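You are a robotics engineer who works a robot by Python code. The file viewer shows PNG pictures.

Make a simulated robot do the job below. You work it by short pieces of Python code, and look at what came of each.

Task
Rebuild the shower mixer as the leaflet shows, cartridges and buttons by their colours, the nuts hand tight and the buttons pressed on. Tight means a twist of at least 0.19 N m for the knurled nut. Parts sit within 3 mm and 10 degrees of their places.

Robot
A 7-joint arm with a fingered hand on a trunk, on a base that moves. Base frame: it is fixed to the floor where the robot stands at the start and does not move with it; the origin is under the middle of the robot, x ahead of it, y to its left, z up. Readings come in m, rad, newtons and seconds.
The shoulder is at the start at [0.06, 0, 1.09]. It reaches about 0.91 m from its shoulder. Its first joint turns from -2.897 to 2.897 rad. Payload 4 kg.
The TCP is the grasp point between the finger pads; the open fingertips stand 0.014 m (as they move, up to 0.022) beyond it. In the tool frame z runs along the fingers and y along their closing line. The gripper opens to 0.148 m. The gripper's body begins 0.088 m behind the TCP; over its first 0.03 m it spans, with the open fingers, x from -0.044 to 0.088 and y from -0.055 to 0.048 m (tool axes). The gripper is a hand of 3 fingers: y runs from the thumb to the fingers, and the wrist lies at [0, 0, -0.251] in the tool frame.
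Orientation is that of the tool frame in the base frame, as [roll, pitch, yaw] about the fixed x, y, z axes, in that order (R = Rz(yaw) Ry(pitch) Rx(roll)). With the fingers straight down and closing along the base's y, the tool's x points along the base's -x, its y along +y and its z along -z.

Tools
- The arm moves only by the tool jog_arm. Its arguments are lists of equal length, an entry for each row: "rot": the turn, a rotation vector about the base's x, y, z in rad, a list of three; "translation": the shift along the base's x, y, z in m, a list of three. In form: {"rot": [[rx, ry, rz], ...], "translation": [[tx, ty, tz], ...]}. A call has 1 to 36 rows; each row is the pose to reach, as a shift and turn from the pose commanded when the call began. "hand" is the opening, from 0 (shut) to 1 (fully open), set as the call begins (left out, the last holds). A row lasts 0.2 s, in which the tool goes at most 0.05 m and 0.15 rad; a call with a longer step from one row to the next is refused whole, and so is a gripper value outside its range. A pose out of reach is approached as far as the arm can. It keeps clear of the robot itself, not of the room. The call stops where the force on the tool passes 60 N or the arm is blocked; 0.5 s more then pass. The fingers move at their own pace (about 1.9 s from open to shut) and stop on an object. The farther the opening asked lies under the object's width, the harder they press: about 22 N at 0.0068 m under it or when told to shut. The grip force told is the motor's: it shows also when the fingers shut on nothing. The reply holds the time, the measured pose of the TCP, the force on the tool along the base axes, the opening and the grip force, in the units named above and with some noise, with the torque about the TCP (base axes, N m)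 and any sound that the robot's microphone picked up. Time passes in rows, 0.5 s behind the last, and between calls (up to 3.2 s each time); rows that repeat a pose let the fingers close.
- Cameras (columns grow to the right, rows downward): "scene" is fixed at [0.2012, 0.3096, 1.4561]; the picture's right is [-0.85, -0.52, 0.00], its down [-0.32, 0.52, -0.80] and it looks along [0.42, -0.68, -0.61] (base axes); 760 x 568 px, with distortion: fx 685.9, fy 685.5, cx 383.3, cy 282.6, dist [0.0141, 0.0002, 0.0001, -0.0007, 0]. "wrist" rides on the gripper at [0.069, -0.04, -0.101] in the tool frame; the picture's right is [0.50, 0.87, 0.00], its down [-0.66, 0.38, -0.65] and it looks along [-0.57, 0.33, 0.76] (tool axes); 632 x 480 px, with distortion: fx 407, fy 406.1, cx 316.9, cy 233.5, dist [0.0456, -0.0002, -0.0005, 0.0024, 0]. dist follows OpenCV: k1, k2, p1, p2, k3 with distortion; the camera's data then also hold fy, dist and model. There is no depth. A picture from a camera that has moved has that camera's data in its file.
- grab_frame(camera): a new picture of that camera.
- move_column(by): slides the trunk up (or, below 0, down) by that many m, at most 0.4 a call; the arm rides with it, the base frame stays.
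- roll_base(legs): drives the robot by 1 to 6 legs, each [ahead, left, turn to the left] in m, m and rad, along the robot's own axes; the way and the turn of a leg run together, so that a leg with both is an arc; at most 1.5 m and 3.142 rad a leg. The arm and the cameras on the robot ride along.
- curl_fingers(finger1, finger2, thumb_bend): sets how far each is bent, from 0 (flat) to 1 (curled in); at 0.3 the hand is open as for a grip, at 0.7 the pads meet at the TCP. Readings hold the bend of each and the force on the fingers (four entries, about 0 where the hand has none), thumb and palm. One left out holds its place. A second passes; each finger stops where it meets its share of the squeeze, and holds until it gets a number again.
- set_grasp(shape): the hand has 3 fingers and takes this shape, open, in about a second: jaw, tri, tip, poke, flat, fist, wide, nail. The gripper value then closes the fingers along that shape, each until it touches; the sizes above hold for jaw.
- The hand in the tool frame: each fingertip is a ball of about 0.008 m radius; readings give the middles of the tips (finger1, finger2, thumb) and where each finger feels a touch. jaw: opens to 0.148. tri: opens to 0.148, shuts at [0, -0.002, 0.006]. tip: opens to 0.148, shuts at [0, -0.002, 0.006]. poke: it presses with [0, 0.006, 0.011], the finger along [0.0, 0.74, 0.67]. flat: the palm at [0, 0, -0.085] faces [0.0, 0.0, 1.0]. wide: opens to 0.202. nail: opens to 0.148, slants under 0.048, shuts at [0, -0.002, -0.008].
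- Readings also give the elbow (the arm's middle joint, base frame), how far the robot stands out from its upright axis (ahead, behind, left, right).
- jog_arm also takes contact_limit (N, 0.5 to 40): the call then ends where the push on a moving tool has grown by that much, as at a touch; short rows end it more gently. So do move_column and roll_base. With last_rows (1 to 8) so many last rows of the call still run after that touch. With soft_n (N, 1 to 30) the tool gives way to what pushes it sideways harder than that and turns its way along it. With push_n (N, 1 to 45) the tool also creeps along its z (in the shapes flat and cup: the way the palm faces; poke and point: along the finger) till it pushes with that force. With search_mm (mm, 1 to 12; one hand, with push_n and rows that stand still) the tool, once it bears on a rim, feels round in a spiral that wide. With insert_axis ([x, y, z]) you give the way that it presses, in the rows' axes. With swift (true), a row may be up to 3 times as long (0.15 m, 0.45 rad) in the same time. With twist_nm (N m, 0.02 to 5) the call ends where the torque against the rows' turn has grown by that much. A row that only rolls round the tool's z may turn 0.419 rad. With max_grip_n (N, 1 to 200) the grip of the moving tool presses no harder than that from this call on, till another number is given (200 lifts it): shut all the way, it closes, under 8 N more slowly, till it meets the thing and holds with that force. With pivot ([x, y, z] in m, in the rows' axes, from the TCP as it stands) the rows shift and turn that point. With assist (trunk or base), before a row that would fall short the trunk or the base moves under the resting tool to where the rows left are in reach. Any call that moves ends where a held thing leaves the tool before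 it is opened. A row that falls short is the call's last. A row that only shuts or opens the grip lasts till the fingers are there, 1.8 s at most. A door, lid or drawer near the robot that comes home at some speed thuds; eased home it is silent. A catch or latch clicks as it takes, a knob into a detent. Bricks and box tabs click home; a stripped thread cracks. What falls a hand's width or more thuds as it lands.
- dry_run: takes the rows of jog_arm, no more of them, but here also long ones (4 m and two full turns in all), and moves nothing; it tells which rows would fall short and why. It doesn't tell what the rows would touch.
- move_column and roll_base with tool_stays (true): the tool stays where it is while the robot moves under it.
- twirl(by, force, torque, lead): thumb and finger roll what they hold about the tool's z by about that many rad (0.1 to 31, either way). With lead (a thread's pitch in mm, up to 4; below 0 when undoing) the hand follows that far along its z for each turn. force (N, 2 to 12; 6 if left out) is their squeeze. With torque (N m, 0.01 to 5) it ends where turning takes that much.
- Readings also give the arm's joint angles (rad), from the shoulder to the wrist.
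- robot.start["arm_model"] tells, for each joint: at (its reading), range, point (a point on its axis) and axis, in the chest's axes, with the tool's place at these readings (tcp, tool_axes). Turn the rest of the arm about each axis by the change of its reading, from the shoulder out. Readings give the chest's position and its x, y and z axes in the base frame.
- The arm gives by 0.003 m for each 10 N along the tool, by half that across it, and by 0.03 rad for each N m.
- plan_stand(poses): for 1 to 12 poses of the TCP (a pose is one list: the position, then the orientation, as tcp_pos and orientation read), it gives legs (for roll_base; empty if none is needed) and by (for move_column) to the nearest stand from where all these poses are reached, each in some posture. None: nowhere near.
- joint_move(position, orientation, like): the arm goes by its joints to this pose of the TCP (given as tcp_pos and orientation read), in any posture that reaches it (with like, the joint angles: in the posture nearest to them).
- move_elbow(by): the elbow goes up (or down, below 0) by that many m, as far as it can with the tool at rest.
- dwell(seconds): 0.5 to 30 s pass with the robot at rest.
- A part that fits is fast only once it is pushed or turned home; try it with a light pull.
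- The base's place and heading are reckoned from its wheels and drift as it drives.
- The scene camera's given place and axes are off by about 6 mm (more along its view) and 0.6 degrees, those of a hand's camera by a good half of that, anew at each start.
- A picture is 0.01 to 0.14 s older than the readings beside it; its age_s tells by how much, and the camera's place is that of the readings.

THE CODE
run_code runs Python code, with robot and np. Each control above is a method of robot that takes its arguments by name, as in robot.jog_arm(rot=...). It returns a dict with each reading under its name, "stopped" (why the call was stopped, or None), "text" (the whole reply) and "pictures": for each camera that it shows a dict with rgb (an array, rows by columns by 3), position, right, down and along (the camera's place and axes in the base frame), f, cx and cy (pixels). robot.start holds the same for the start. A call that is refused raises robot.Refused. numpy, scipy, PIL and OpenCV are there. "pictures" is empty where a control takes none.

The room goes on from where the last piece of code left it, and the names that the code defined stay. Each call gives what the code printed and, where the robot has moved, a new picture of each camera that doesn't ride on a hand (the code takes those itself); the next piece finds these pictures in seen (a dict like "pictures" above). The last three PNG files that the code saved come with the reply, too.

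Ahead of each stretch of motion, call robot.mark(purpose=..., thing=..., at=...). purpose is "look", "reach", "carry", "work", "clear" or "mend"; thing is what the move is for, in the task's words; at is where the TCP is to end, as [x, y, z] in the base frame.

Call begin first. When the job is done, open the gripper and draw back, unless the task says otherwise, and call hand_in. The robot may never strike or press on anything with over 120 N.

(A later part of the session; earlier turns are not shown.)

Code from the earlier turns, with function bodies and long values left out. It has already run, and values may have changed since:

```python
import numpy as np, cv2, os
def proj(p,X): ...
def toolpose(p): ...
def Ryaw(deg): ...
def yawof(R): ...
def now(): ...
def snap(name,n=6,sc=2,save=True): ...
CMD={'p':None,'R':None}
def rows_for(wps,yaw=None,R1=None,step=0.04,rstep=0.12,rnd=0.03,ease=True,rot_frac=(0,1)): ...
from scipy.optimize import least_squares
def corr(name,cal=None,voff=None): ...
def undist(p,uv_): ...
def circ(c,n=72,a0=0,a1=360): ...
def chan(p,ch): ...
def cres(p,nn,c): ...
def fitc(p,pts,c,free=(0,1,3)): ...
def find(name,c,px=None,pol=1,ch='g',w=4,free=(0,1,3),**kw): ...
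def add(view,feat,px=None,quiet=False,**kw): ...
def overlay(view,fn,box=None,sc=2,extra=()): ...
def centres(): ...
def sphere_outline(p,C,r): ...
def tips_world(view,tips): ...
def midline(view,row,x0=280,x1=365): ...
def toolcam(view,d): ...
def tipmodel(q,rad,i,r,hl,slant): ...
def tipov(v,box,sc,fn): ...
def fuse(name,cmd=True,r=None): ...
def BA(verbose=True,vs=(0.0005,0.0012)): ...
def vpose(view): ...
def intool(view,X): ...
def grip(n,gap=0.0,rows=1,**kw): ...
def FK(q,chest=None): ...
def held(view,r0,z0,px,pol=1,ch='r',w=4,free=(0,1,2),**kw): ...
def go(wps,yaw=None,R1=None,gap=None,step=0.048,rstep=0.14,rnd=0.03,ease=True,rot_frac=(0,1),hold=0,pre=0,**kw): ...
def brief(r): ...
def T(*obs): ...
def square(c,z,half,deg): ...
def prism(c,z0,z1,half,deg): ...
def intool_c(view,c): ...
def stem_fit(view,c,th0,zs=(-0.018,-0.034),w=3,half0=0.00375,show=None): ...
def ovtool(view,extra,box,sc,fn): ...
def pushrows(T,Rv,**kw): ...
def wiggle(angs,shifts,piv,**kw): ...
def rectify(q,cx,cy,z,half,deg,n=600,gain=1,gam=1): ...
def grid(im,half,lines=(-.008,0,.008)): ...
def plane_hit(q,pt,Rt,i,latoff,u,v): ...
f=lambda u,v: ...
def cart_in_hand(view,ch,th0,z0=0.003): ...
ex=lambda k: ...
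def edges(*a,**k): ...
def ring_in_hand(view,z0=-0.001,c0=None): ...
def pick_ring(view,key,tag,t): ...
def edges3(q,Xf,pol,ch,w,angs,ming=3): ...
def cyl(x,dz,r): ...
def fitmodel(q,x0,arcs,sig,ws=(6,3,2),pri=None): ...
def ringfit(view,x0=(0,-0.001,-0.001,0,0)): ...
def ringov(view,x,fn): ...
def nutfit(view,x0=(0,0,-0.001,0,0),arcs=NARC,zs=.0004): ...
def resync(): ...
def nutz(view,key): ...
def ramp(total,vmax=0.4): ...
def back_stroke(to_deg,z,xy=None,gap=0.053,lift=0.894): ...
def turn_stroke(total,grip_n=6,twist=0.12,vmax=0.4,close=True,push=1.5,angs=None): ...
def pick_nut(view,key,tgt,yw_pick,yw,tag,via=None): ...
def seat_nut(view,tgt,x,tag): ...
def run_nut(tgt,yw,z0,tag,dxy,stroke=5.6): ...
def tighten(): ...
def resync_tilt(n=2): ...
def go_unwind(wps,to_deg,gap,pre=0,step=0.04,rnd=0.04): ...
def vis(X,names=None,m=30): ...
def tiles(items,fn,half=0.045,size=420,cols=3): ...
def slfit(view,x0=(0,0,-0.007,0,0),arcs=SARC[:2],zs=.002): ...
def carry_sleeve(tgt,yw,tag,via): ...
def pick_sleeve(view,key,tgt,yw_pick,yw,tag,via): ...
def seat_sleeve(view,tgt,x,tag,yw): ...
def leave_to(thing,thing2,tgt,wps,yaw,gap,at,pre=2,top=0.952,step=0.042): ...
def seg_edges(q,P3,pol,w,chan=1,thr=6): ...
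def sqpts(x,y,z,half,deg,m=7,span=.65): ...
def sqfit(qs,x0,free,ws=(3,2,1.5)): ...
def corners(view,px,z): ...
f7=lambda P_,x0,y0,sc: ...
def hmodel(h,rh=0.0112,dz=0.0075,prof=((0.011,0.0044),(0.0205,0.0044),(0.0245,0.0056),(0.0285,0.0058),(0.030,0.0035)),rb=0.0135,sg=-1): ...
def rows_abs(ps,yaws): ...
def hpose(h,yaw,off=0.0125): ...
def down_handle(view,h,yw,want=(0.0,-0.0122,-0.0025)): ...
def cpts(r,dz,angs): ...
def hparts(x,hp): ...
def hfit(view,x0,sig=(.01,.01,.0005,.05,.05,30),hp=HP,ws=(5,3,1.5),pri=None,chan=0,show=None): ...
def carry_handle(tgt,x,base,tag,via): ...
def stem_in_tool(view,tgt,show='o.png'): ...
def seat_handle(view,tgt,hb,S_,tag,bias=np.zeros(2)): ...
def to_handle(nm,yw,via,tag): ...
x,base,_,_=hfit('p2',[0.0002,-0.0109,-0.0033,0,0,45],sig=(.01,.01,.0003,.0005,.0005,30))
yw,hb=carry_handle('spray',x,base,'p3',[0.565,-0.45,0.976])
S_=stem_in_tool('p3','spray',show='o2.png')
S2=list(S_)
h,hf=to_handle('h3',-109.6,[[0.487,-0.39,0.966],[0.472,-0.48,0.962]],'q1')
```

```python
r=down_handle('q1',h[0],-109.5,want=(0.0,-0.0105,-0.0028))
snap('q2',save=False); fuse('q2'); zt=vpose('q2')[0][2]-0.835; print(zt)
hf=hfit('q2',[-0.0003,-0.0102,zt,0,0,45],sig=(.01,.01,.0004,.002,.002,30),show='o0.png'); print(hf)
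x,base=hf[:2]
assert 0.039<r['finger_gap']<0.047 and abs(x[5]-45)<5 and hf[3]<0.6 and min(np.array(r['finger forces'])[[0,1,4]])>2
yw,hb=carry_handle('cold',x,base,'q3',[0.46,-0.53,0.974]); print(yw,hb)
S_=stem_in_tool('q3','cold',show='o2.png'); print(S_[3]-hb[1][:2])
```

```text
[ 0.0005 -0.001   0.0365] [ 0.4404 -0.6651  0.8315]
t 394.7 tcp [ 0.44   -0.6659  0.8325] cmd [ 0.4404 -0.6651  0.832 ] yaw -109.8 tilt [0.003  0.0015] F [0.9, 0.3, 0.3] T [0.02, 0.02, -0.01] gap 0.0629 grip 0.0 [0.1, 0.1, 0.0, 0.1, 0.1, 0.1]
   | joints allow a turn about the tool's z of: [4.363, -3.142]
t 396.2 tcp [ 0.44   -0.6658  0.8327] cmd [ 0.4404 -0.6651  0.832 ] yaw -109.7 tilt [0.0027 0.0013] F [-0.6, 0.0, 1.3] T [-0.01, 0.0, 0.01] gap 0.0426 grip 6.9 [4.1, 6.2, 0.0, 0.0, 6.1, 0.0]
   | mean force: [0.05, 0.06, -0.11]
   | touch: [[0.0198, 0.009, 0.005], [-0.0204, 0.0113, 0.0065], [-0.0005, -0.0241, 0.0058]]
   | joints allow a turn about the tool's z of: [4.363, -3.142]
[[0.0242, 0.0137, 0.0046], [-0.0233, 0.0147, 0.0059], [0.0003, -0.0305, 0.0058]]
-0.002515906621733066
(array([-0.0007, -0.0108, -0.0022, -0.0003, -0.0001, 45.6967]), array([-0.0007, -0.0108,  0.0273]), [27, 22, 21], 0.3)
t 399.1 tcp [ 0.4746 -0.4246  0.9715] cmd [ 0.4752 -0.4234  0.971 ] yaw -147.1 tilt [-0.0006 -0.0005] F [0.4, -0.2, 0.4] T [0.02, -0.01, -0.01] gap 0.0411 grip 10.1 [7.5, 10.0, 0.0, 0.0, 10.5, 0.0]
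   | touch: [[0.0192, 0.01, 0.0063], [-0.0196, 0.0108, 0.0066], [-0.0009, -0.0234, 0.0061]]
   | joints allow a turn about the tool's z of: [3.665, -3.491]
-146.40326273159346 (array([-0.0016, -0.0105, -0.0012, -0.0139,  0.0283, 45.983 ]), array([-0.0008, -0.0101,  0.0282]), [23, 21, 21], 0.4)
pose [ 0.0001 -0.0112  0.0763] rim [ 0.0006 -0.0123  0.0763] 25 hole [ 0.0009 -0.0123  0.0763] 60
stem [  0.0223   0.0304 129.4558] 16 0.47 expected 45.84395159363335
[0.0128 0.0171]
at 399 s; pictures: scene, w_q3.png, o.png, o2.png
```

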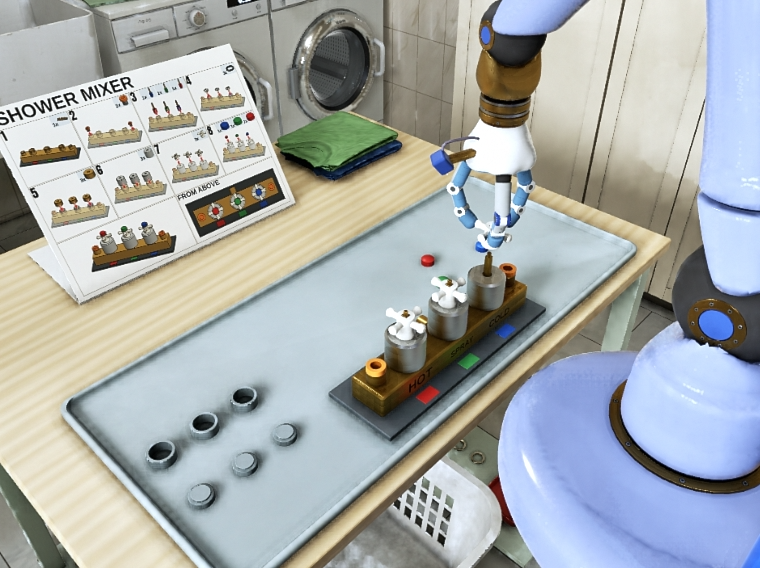

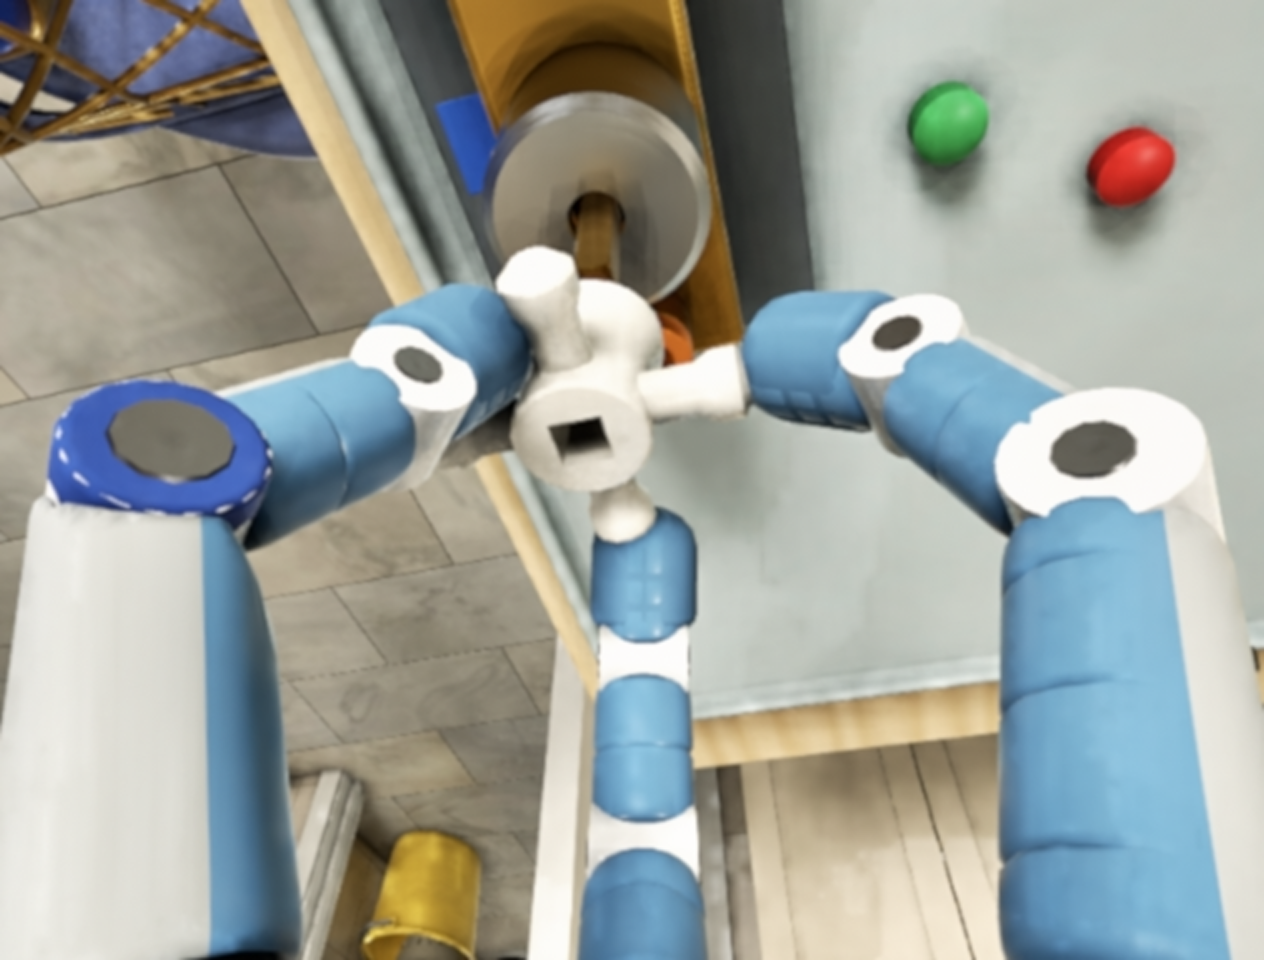

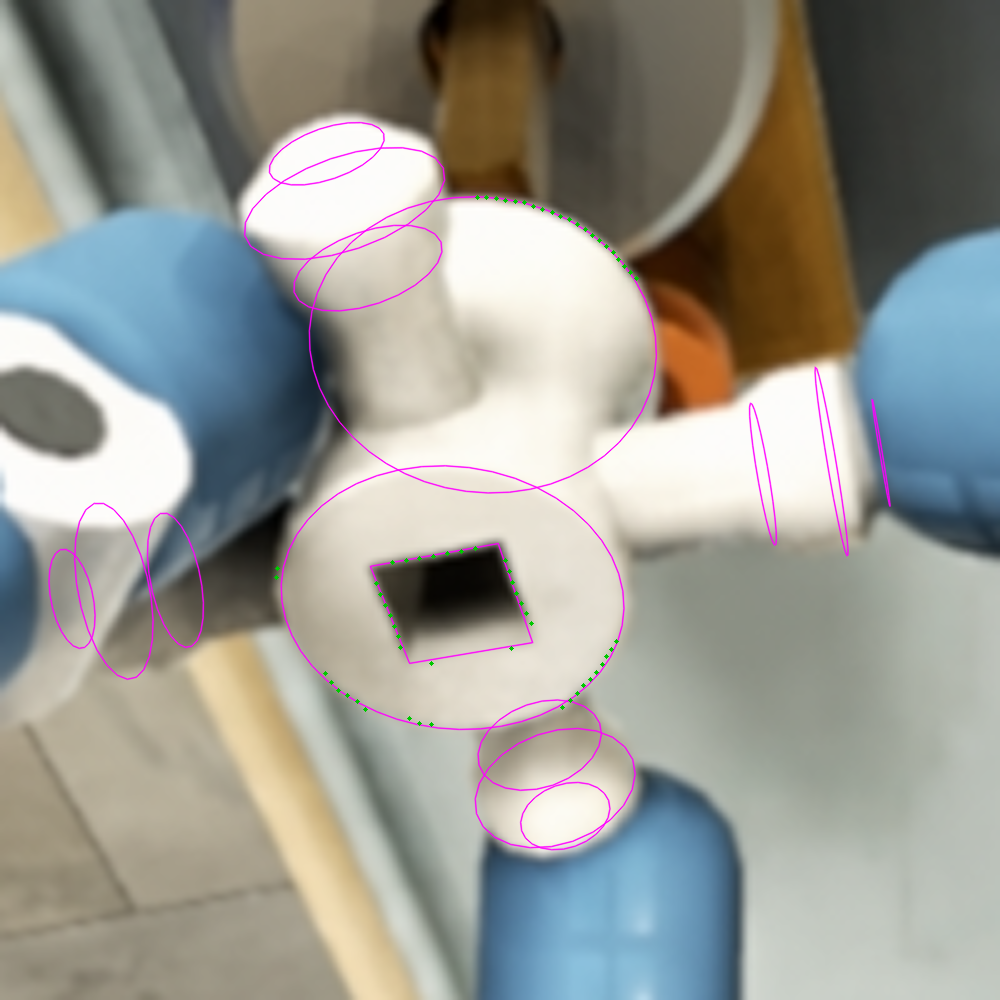

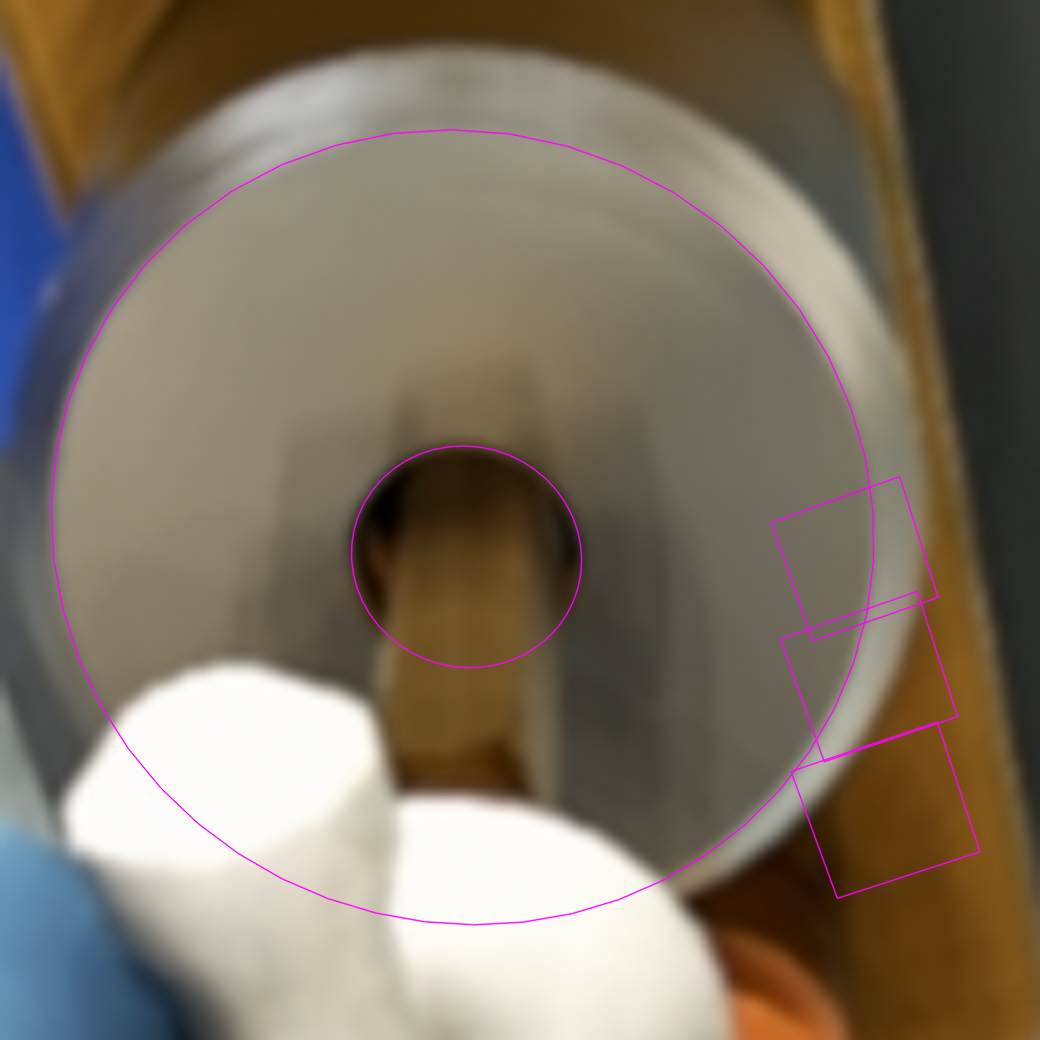

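```python
hb=hfit('q3',[-0.0007,-0.0108,-0.0023,0,0,45.7],sig=(.01,.01,.0001,.01,.01,30),show='o.png'); print(hb)
b=S_[2]; cc=b[:2]+np.array([0.5,0.866])*0.0007; print(cc)
ovtool('q3',[square(cc,b[2]-dz,0.0038,46.5) for dz in (0,0.015,0.030)]+[np.r_[b,0.0066]],(270,80,330,150),14,'o2.png')
```

```text
(array([-0.0008, -0.0108, -0.0023, -0.0119,  0.0148, 45.5059]), array([-0.0004, -0.0105,  0.0272]), [23, 21, 21], 0.47)
[ 0.0012 -0.0116]
at 399 s; pictures: o.png, o2.png
```

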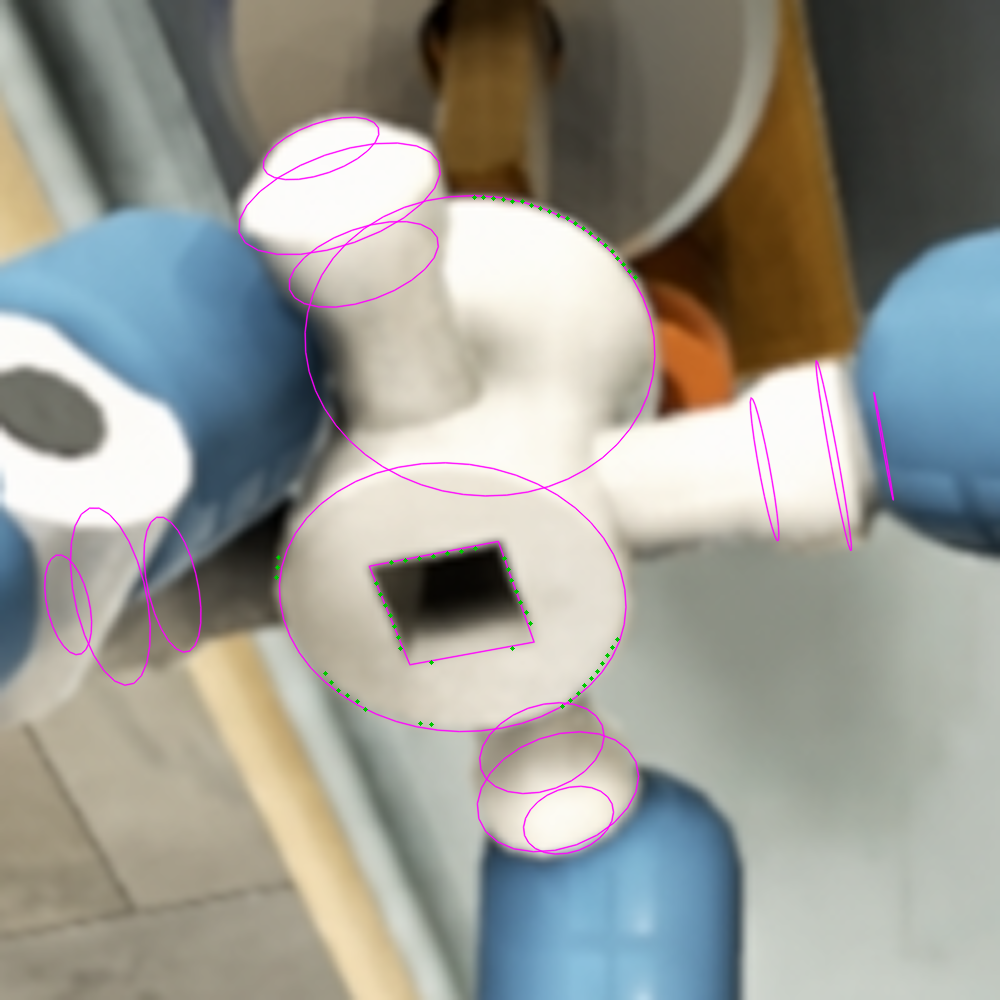

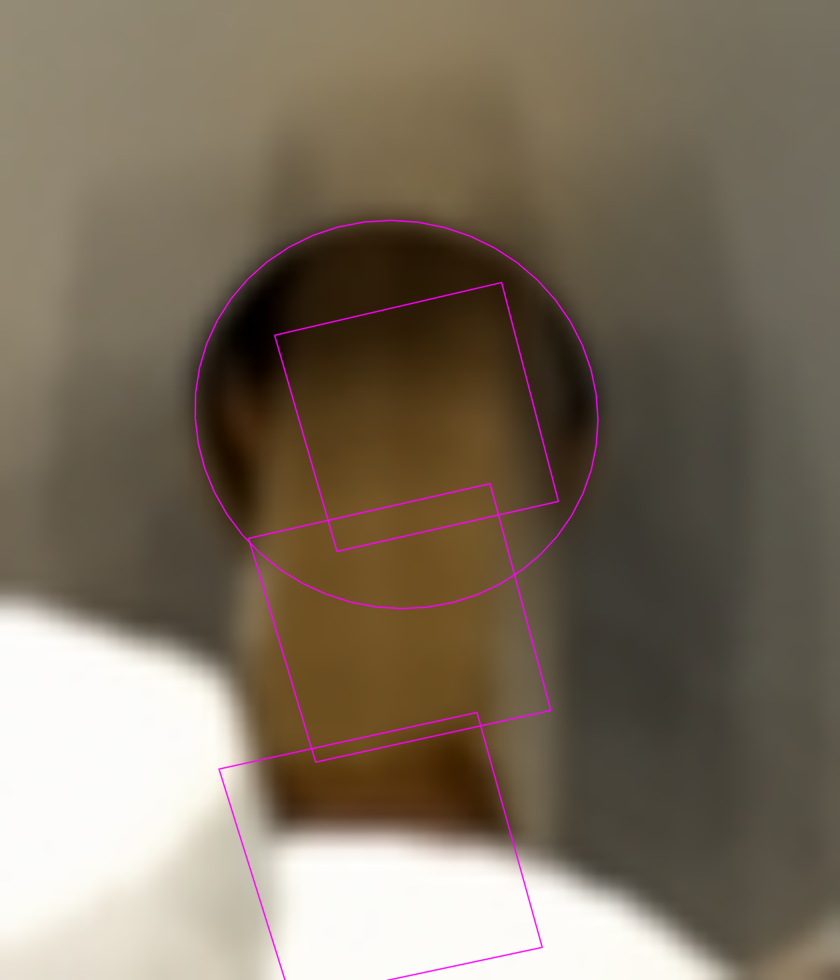

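```python
S2=list(S_); S2[3]=np.array([0.0010,-0.0114]); S2[4]=47.0
r,h2_=seat_handle('q3','cold',hb,S2,'q4')
```

```text
dpsi -0.9160300781935931 shift [ 0.0012 -0.0009]
t 399.9 tcp [ 0.4748 -0.4233  0.963 ] cmd [ 0.4756 -0.4221  0.9627] yaw -147.9 tilt [0.0032 0.0024] F [0.0, 0.4, -0.2] T [-0.01, 0.01, 0.01] gap 0.0411 grip 9.8 [7.5, 9.9, 0.1, 0.0, 10.5, 0.0]
   | touch: [[0.0185, 0.0099, 0.0045], [-0.0196, 0.0116, 0.0057], [-0.001, -0.024, 0.0057]]
   | joints allow a turn about the tool's z of: [3.491, -3.491]
t 403.0 tcp [ 0.4752 -0.4225  0.9221] cmd [ 0.4756 -0.4221  0.9221] yaw -147.9 tilt [0.0016 0.0011] F [0.3, -0.5, -0.2] T [0.01, 0.02, -0.01] gap 0.0391 grip 8.7 [4.0, 7.6, 0.0, 0.1, 7.6, 0.0]
   | touch: [[0.0192, 0.0097, 0.0049], [-0.0195, 0.0114, 0.0051], [-0.0015, -0.0245, 0.0049]]
   | joints allow a turn about the tool's z of: [3.491, -4.538]
   | stopped in row 12: the force on the tool changed by as much as was asked; the commanded pose now lies on the row's line, as far along as the tool got
(array([-0.0008, -0.0114, -0.0033, -0.0105, -0.0081, 42.1373]), array([-0.001 , -0.0111,  0.0262]), [23, 12, 21], 0.31) top [ 0.4685 -0.4133  0.9254]
at 403 s; pictures: scene, w_q4.png
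```

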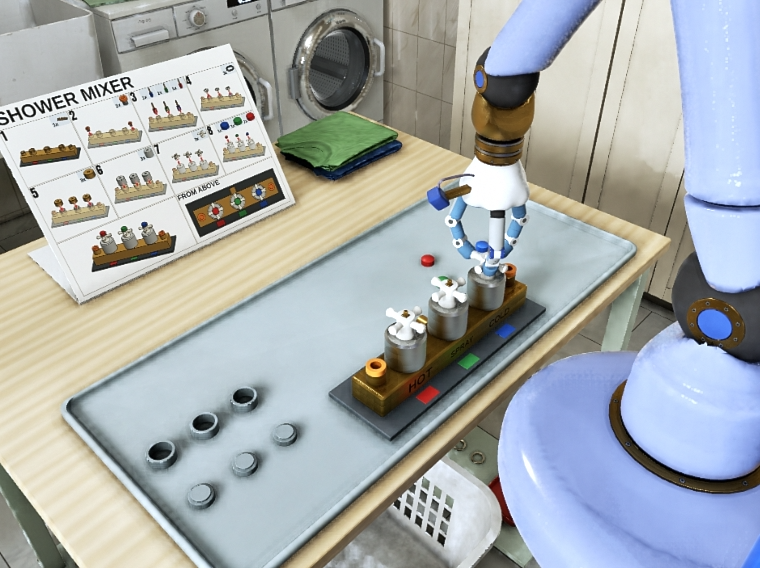

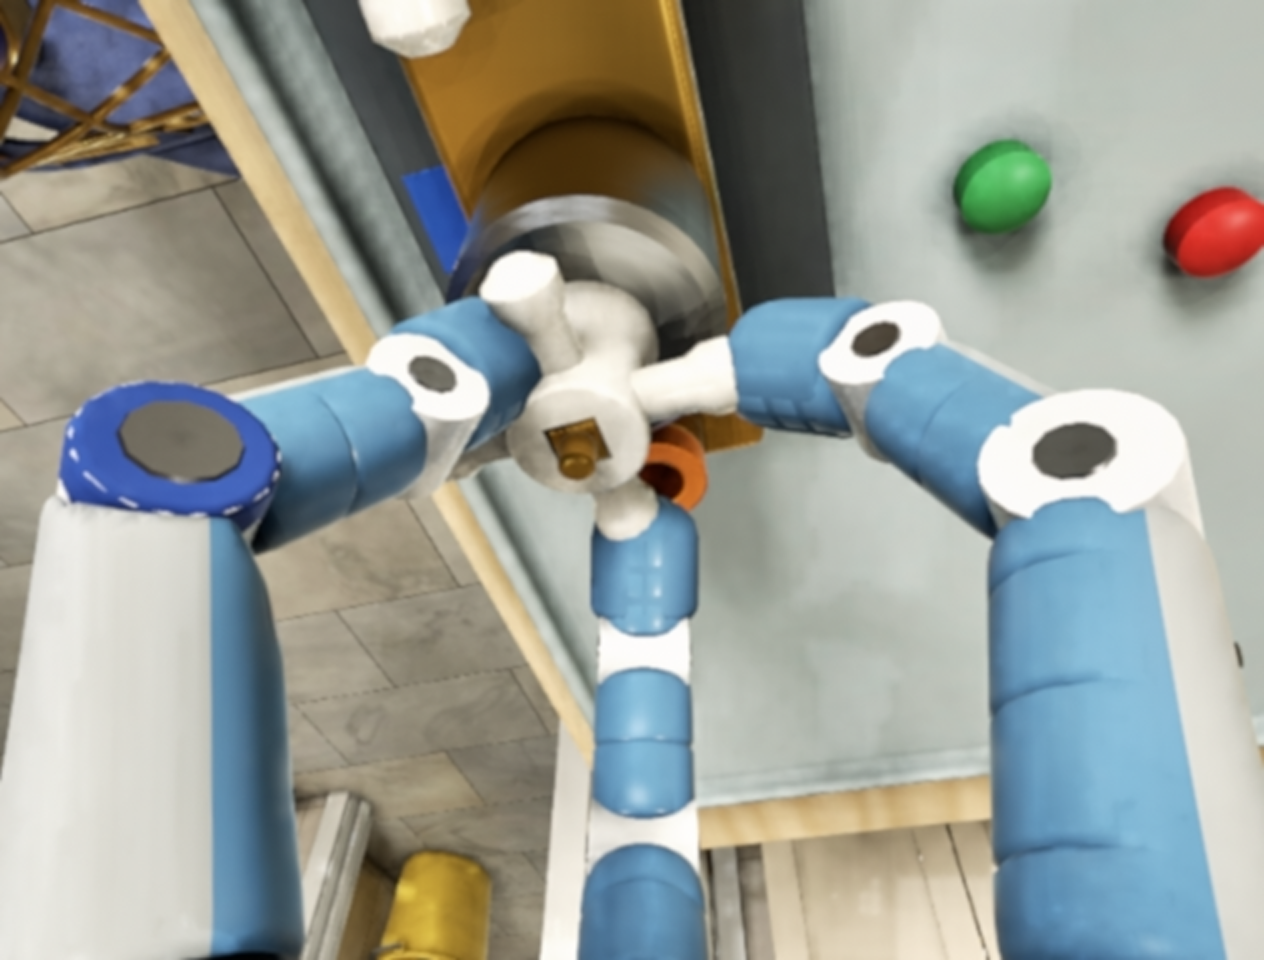

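```python
B0={'bG':(0.559,-0.468,0.811),'bB':(0.548,-0.591,0.811),'bR':(0.607,-0.508,0.811)}
for k,X in B0.items(): print(k,vis(X,m=15)[:12])
tiles([('m1',B0['bR']),('m2a',B0['bR']),('l3',B0['bR']),('l3',B0['bG']),('m3',B0['bG']),('k3',B0['bG']),('q4',B0['bG']),('n3',B0['bB']),('l3',B0['bB'])],'t1.png',half=0.017)
```

```text
bG [(0.146, 'f3', [516.0, 250.0]), (0.147, 'f2', [514.0, 246.0]), (0.168, 'f4', [486.0, 194.0]), (0.191, 'f1', [464.0, 154.0]), (0.234, 'k3', [112.0, 148.0]), (0.25, 'a6', [265.0, 279.0]), (0.25, 'f8', [240.0, 275.0]), (0.251, 'q4', [500.0, 95.0]), (0.252, 'e5', [185.0, 230.0]), (0.255, 'l3', [444.0, 246.0]), (0.258, 'f7', [242.0, 266.0]), (0.258, 'f7g', [242.0, 266.0])]
bB [(0.158, 'f2', [152.0, 289.0]), (0.158, 'f3', [153.0, 293.0]), (0.178, 'f4', [175.0, 236.0]), (0.2, 'f1', [191.0, 193.0]), (0.259, 'a6', [38.0, 215.0]), (0.297, 'a5', [81.0, 159.0]), (0.298, 'f8', [30.0, 275.0]), (0.305, 'f7', [39.0, 266.0]), (0.305, 'f7g', [39.0, 266.0]), (0.309, 'f6', [46.0, 257.0]), (0.327, 'q4', [520.0, 252.0]), (0.333, 'l3', [355.0, 355.0])]
bR [(0.176, 'm2a', [61.0, 131.0]), (0.178, 'g2', [476.0, 227.0]), (0.179, 'f2', [406.0, 347.0]), (0.179, 'f3', [407.0, 350.0]), (0.197, 'f4', [396.0, 294.0]), (0.198, 'g1', [459.0, 194.0]), (0.212, 'm1', [114.0, 83.0]), (0.217, 'f1', [387.0, 250.0]), (0.284, 'q4', [608.0, 117.0]), (0.286, 'a6', [188.0, 314.0]), (0.293, 'e5', [112.0, 270.0]), (0.297, 'f8', [197.0, 327.0])]
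at 403 s; pictures: t1.png
```

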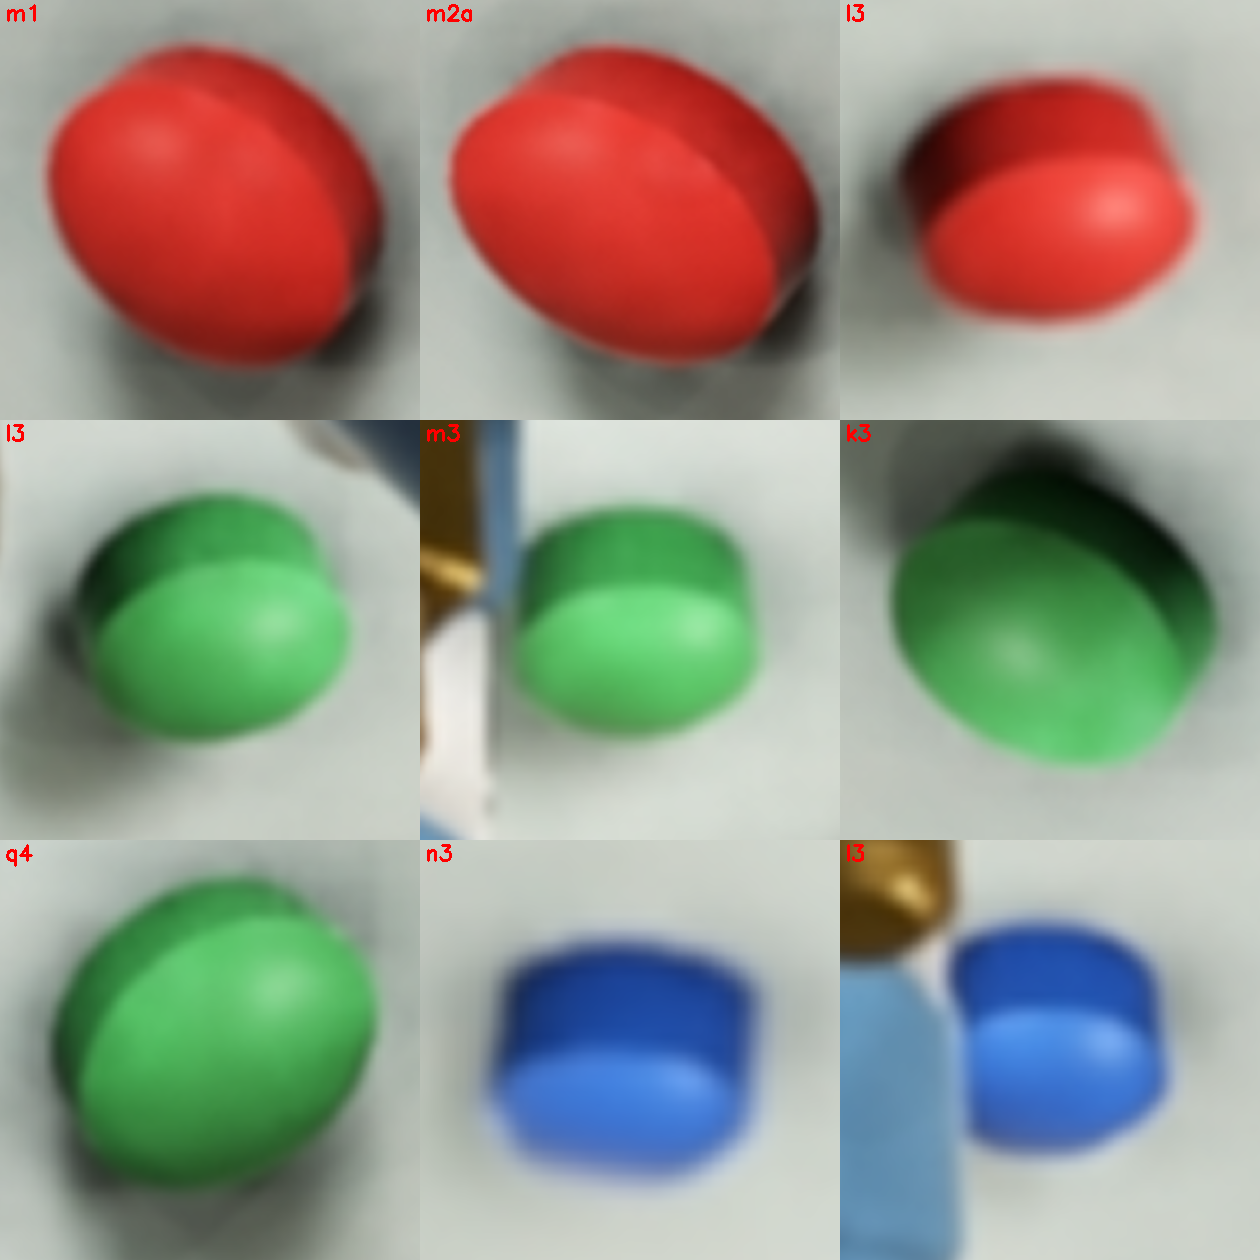

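```python
CH={'bR':(1,-1,0),'bG':(-1,1,0),'bB':(-1,0,1)}; LUM={'bR':0,'bG':1,'bB':2}
def bfit_multi(key,vs,x0,free,ws=(4,2,1.5)):
    """x: x,y,zbase,r,h"""
    x=np.array(x0,float); free=list(free); qs=[corr(v) if isinstance(v,str) else v for v in vs]
    def parts(x,q):
        az=np.degrees(np.arctan2(q['position'][1]-x0[1],q['position'][0]-x0[0]))
        return [(cpts(x[3],x[2],az+np.arange(-66,67,6.))+[x[0],x[1],0],-1,CH[key]),(cpts(x[3],x[2]+x[4],az+np.arange(-54,55,6.))+[x[0],x[1],0],-1,LUM[key]),(cpts(x[3],x[2]+x[4],az+np.r_[np.arange(96,130,6.),np.arange(234,266,6.)])+[x[0],x[1],0],-1,CH[key])]
    for w in ws:
        E=[[seg_edges(q,P_,pol,w,chan=ch,thr=3) for P_,pol,ch in parts(x,q)] for q in qs]
        def f(v):
            xx=x.copy(); xx[free]=v
            return np.concatenate([((proj(q,P_[e[:,0].astype(int),0])-e[:,1:3])*e[:,3:]).sum(1) for q,EE in zip(qs,E) for (P_,pol,ch),e in zip(parts(xx,q),EE) if len(e)])
        s=least_squares(f,x[free],loss='soft_l1',f_scale=.25,x_scale=1e-3); x[free]=s.x
    return x,[[len(e) for e in EE] for EE in E],round(float(s.fun.std()),2)
for key,vs in [('bR',['m1','m2a','l3','f2','f4','g1']),('bG',['l3','m3','k3','q4','q3']),('bB',['n3','f2','f4','f1','n2b'])]:
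    for v in vs:
        try: print(key,v,bfit_multi(key,[v],[B0[key][0],B0[key][1],0.8055,0.0105,0.008],(0,1,3,4)))
        except Exception as e: print(key,v,'fail',e)
xb=bfit_multi('bR',['m2a'],[0.607,-0.508,0.8055,0.0105,0.008],(0,1,3,4))[0]
overlay('m2a','o.png',(10,80,110,180),9,[[xb[0],xb[1],xb[2],xb[3]],[xb[0],xb[1],xb[2]+xb[4],xb[3]]])
xb=bfit_multi('bB',['n3'],[0.548,-0.591,0.8055,0.0105,0.008],(0,1,3,4))[0]
overlay('n3','o2.png',(240,420,280,460),20,[[xb[0],xb[1],xb[2],xb[3]],[xb[0],xb[1],xb[2]+xb[4],xb[3]],[xb[0],xb[1],xb[2]+xb[4]+0.002,xb[3]*0.55]])
```

```text
bR m1 (array([ 0.6074, -0.5084,  0.8055,  0.0109,  0.0084]), [[22, 18, 12]], 0.24)
bR m2a (array([ 0.6074, -0.5084,  0.8055,  0.0109,  0.0086]), [[22, 19, 12]], 0.23)
bR l3 (array([ 0.6072, -0.5084,  0.8055,  0.0108,  0.0082]), [[23, 19, 12]], 0.25)
bR f2 (array([ 0.6079, -0.5082,  0.8055,  0.0109,  0.0084]), [[23, 19, 12]], 0.27)
bR f4 (array([ 0.6075, -0.5081,  0.8055,  0.0109,  0.0083]), [[23, 19, 12]], 0.21)
bR g1 (array([ 1.1429,  0.2718,  0.8055,  0.0836, -1.1306]), [[0, 6, 2]], 0.34)
bG l3 (array([ 0.5594, -0.4681,  0.8055,  0.0108,  0.0081]), [[18, 19, 12]], 0.28)
bG m3 (array([ 0.5596, -0.4684,  0.8055,  0.0107,  0.0082]), [[21, 19, 12]], 0.21)
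bG k3 (array([ 0.5591, -0.4679,  0.8055,  0.0109,  0.0079]), [[15, 19, 12]], 0.31)
bG q4 (array([ 0.5595, -0.4677,  0.8055,  0.0109,  0.008 ]), [[21, 19, 12]], 0.26)
bG q3 (array([ 0.5599, -0.4674,  0.8055,  0.0109,  0.0077]), [[18, 19, 12]], 0.19)
bB n3 (array([ 0.5485, -0.5957,  0.8055,  0.0103,  0.0079]), [[23, 19, 12]], 0.17)
bB f2 (array([ 0.548 , -0.5914,  0.8055,  0.0109,  0.0086]), [[23, 19, 12]], 0.33)
bB f4 (array([ 0.556 , -0.5989,  0.8055,  0.0118, -0.0028]), [[0, 7, 6]], 0.24)
bB f1 fail need at least one array to concatenate
bB n2b (array([ 0.5493, -0.5913,  0.8055,  0.0102,  0.0076]), [[23, 19, 12]], 0.18)
at 403 s; pictures: o.png, o2.png
```

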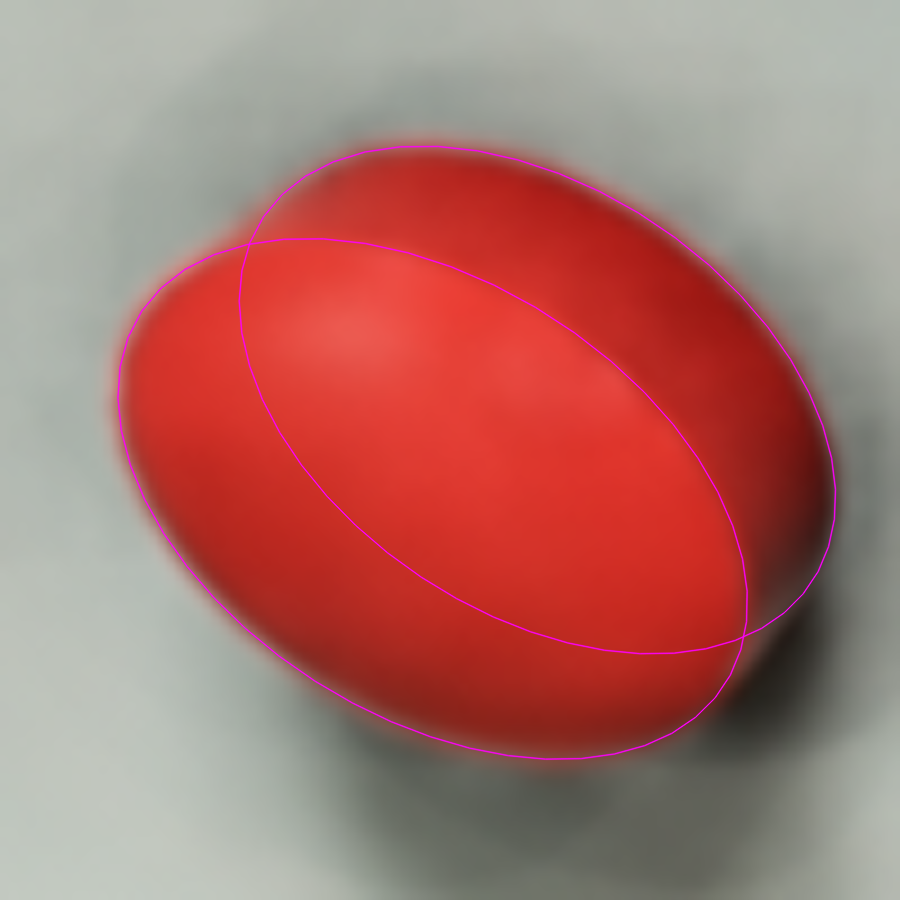

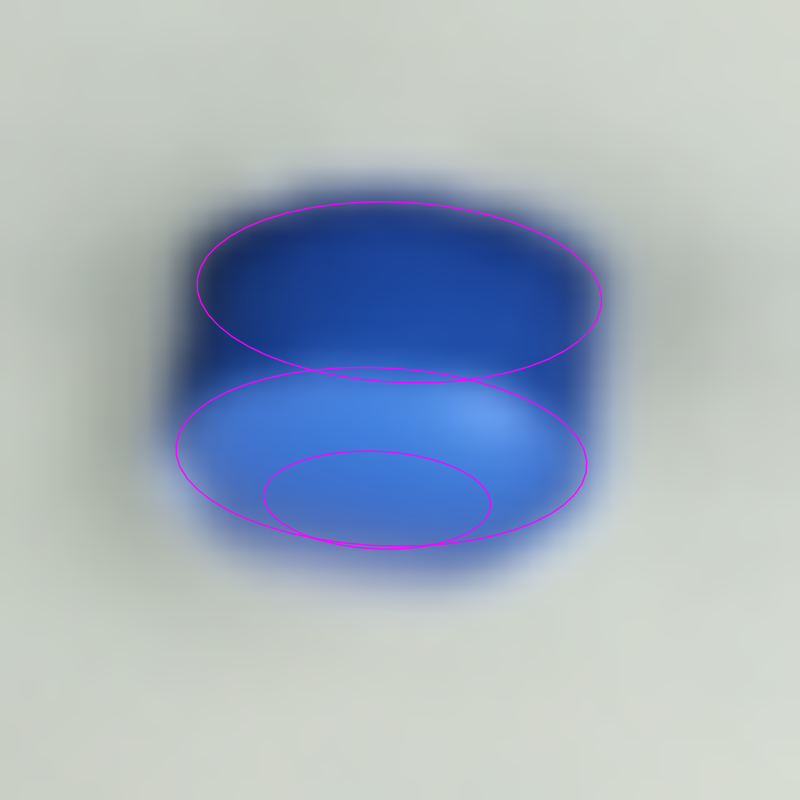

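```python
BT={'bR':np.array([0.6074,-0.5084]),'bG':np.array([0.5595,-0.4679]),'bB':np.array([0.5482,-0.5913])}
NAME={'bR':'red button','bG':'green button','bB':'blue button'}
YB=-147.3
p0=CMD['p'].copy(); p=BT['bB']
robot.mark(purpose='clear',thing='cross handle',at=[float(p0[0]),float(p0[1]),0.955])
r=go([[p0[0],p0[1],0.955]],gap=0.056,pre=2,step=0.02)
robot.mark(purpose='reach',thing='blue button',at=[float(p[0]),float(p[1]),0.82])
r=go([[0.505,-0.49,0.958],[p[0]-0.004,p[1]+0.01,0.905],[p[0],p[1],0.85]],yaw=YB,gap=0.038,step=0.04,rnd=0.05)
snap('r1'); fuse('r1')
xb=bfit_multi('bB',['r1'],[p[0],p[1],0.8055,0.0109,0.0082],(0,1,3,4),ws=(7,3,1.5)); print(xb,intool('r1',xb[0]))
```

```text
t 405.1 tcp [ 0.473  -0.4227  0.9545] cmd [ 0.4756 -0.4221  0.955 ] yaw -147.9 tilt [0.0005 0.0001] F [-0.5, 0.2, -0.2] T [0.0, -0.04, -0.01] gap 0.0552 grip 0.1 [0.0, 0.0, 0.0, 0.0, 0.0, 0.0]
   | joints allow a turn about the tool's z of: [3.491, -3.491]
t 407.2 tcp [ 0.5465 -0.592   0.8496] cmd [ 0.5482 -0.5913  0.85  ] yaw -147.9 tilt [0.0021 0.0014] F [0.9, 0.2, 0.3] T [-0.02, -0.02, 0.0] gap 0.0367 grip 0.1 [0.0, 0.1, 0.0, 0.1, 0.0, 0.0]
   | joints allow a turn about the tool's z of: [3.491, -4.014]
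(array([ 0.5474, -0.5905,  0.8055,  0.0109,  0.0083]), [[22, 16, 12]], 0.31) [ 0.0009 -0.0008  0.0442]
at 407 s; pictures: scene, w_r1.png
```

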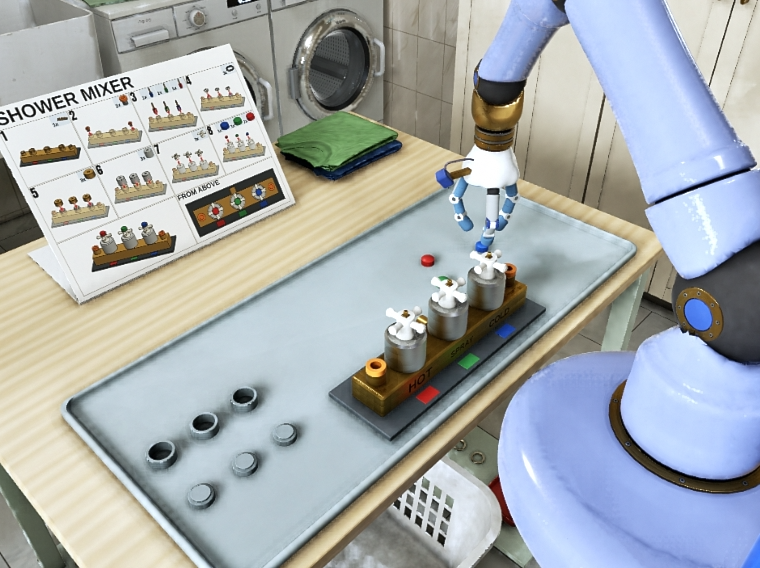

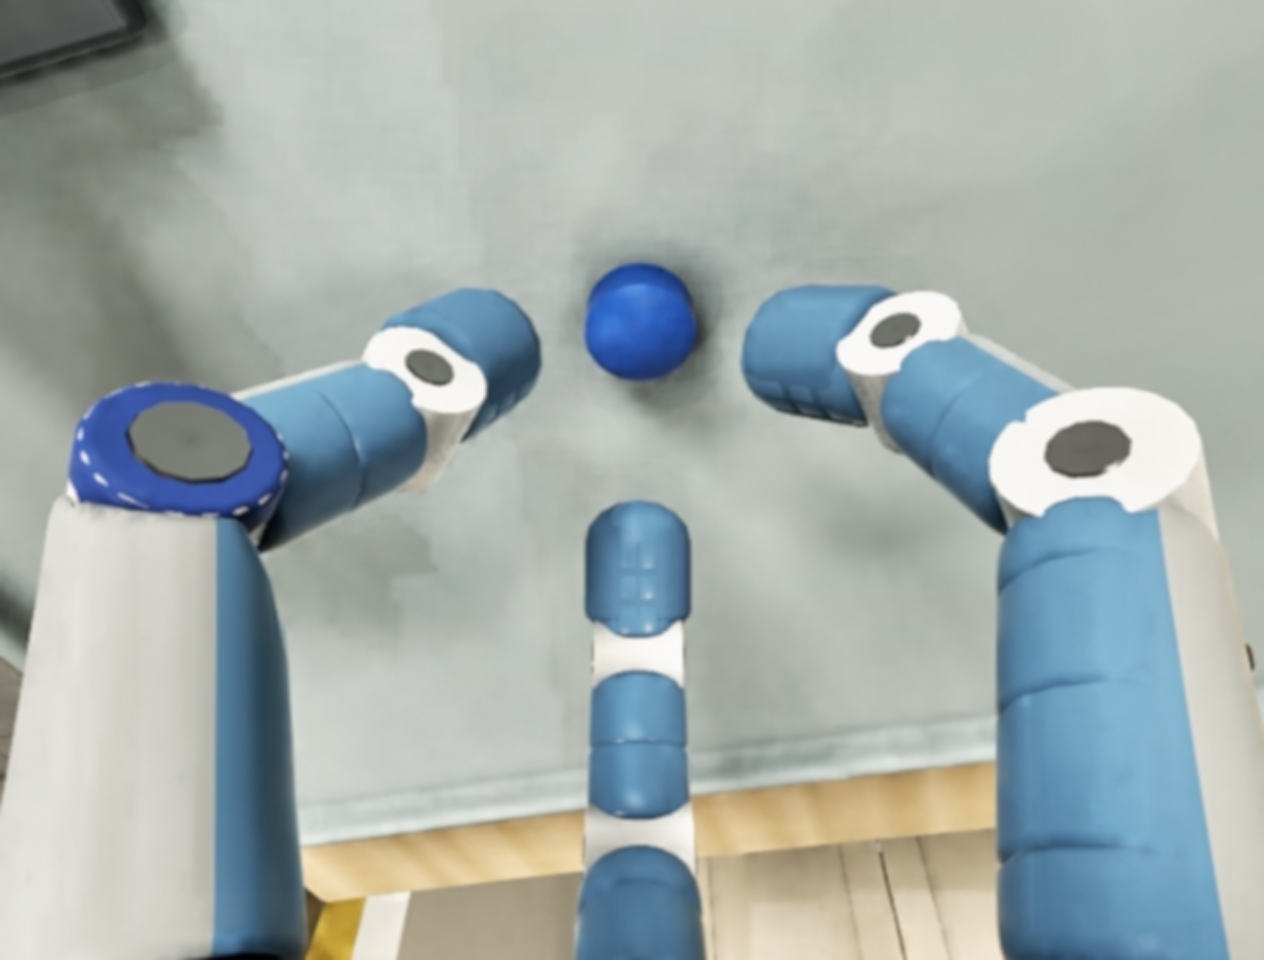

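```python
def down_button(view,xb):
    e=intool(view,xb)-np.array([0.0003,-0.0002,0]); p=CMD['p']+CMD['R']@np.array([e[0],e[1],0])
    assert np.abs(e[:2]).max()<0.004
    r=go([[p[0],p[1],0.826]],step=0.012)
    r=go([[p[0],p[1],0.817]],step=0.0025,ease=False,contact_limit=2)
    return grip(7)
r=down_button('r1',xb[0])
snap('r2'); fuse('r2',False)
```

```text
t 408.0 tcp [ 0.5477 -0.5911  0.8257] cmd [ 0.5484 -0.5905  0.826 ] yaw -147.9 tilt [0.002  0.0015] F [-0.4, -0.3, -0.3] T [-0.01, -0.01, 0.01] gap 0.0367 grip 0.0 [0.0, 0.0, 0.1, 0.0, 0.1, 0.0]
   | joints allow a turn about the tool's z of: [3.491, -4.014]
t 409.4 tcp [ 0.5479 -0.5907  0.8213] cmd [ 0.5484 -0.5905  0.8213] yaw -147.8 tilt [0.0014 0.0005] F [-0.5, -0.5, 0.5] T [0.0, -0.01, 0.01] gap 0.0367 grip 0.0 [0.3, 0.5, 0.0, 0.1, 0.0, 0.0]
   | touch: [[0.0215, 0.0138, 0.0152], [-0.0218, 0.0133, 0.015], -]
   | joints allow a turn about the tool's z of: [3.491, -4.014]
   | stopped in row 4: the force on the tool changed by as much as was asked; the commanded pose now lies on the row's line, as far along as the tool got
t 410.5 tcp [ 0.5479 -0.5907  0.8212] cmd [ 0.5484 -0.5905  0.8213] yaw -147.8 tilt [0.0017 0.0008] F [0.2, -0.1, 0.4] T [0.04, -0.03, 0.01] gap 0.0168 grip 7.4 [3.0, 3.0, 0.0, 0.0, 3.2, 0.0]
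   | mean force: [-0.03, -0.19, 0.86]
   | touch: [[0.0094, 0.0058, 0.006], [-0.0092, 0.0065, 0.0059], [0.0002, -0.0104, 0.007]]
   | joints allow a turn about the tool's z of: [3.491, -4.014]
[[0.0151, 0.0088, 0.0064], [-0.0153, 0.009, 0.0056], [0.0004, -0.0158, 0.0062]]
at 410 s; pictures: scene, w_r2.png
```

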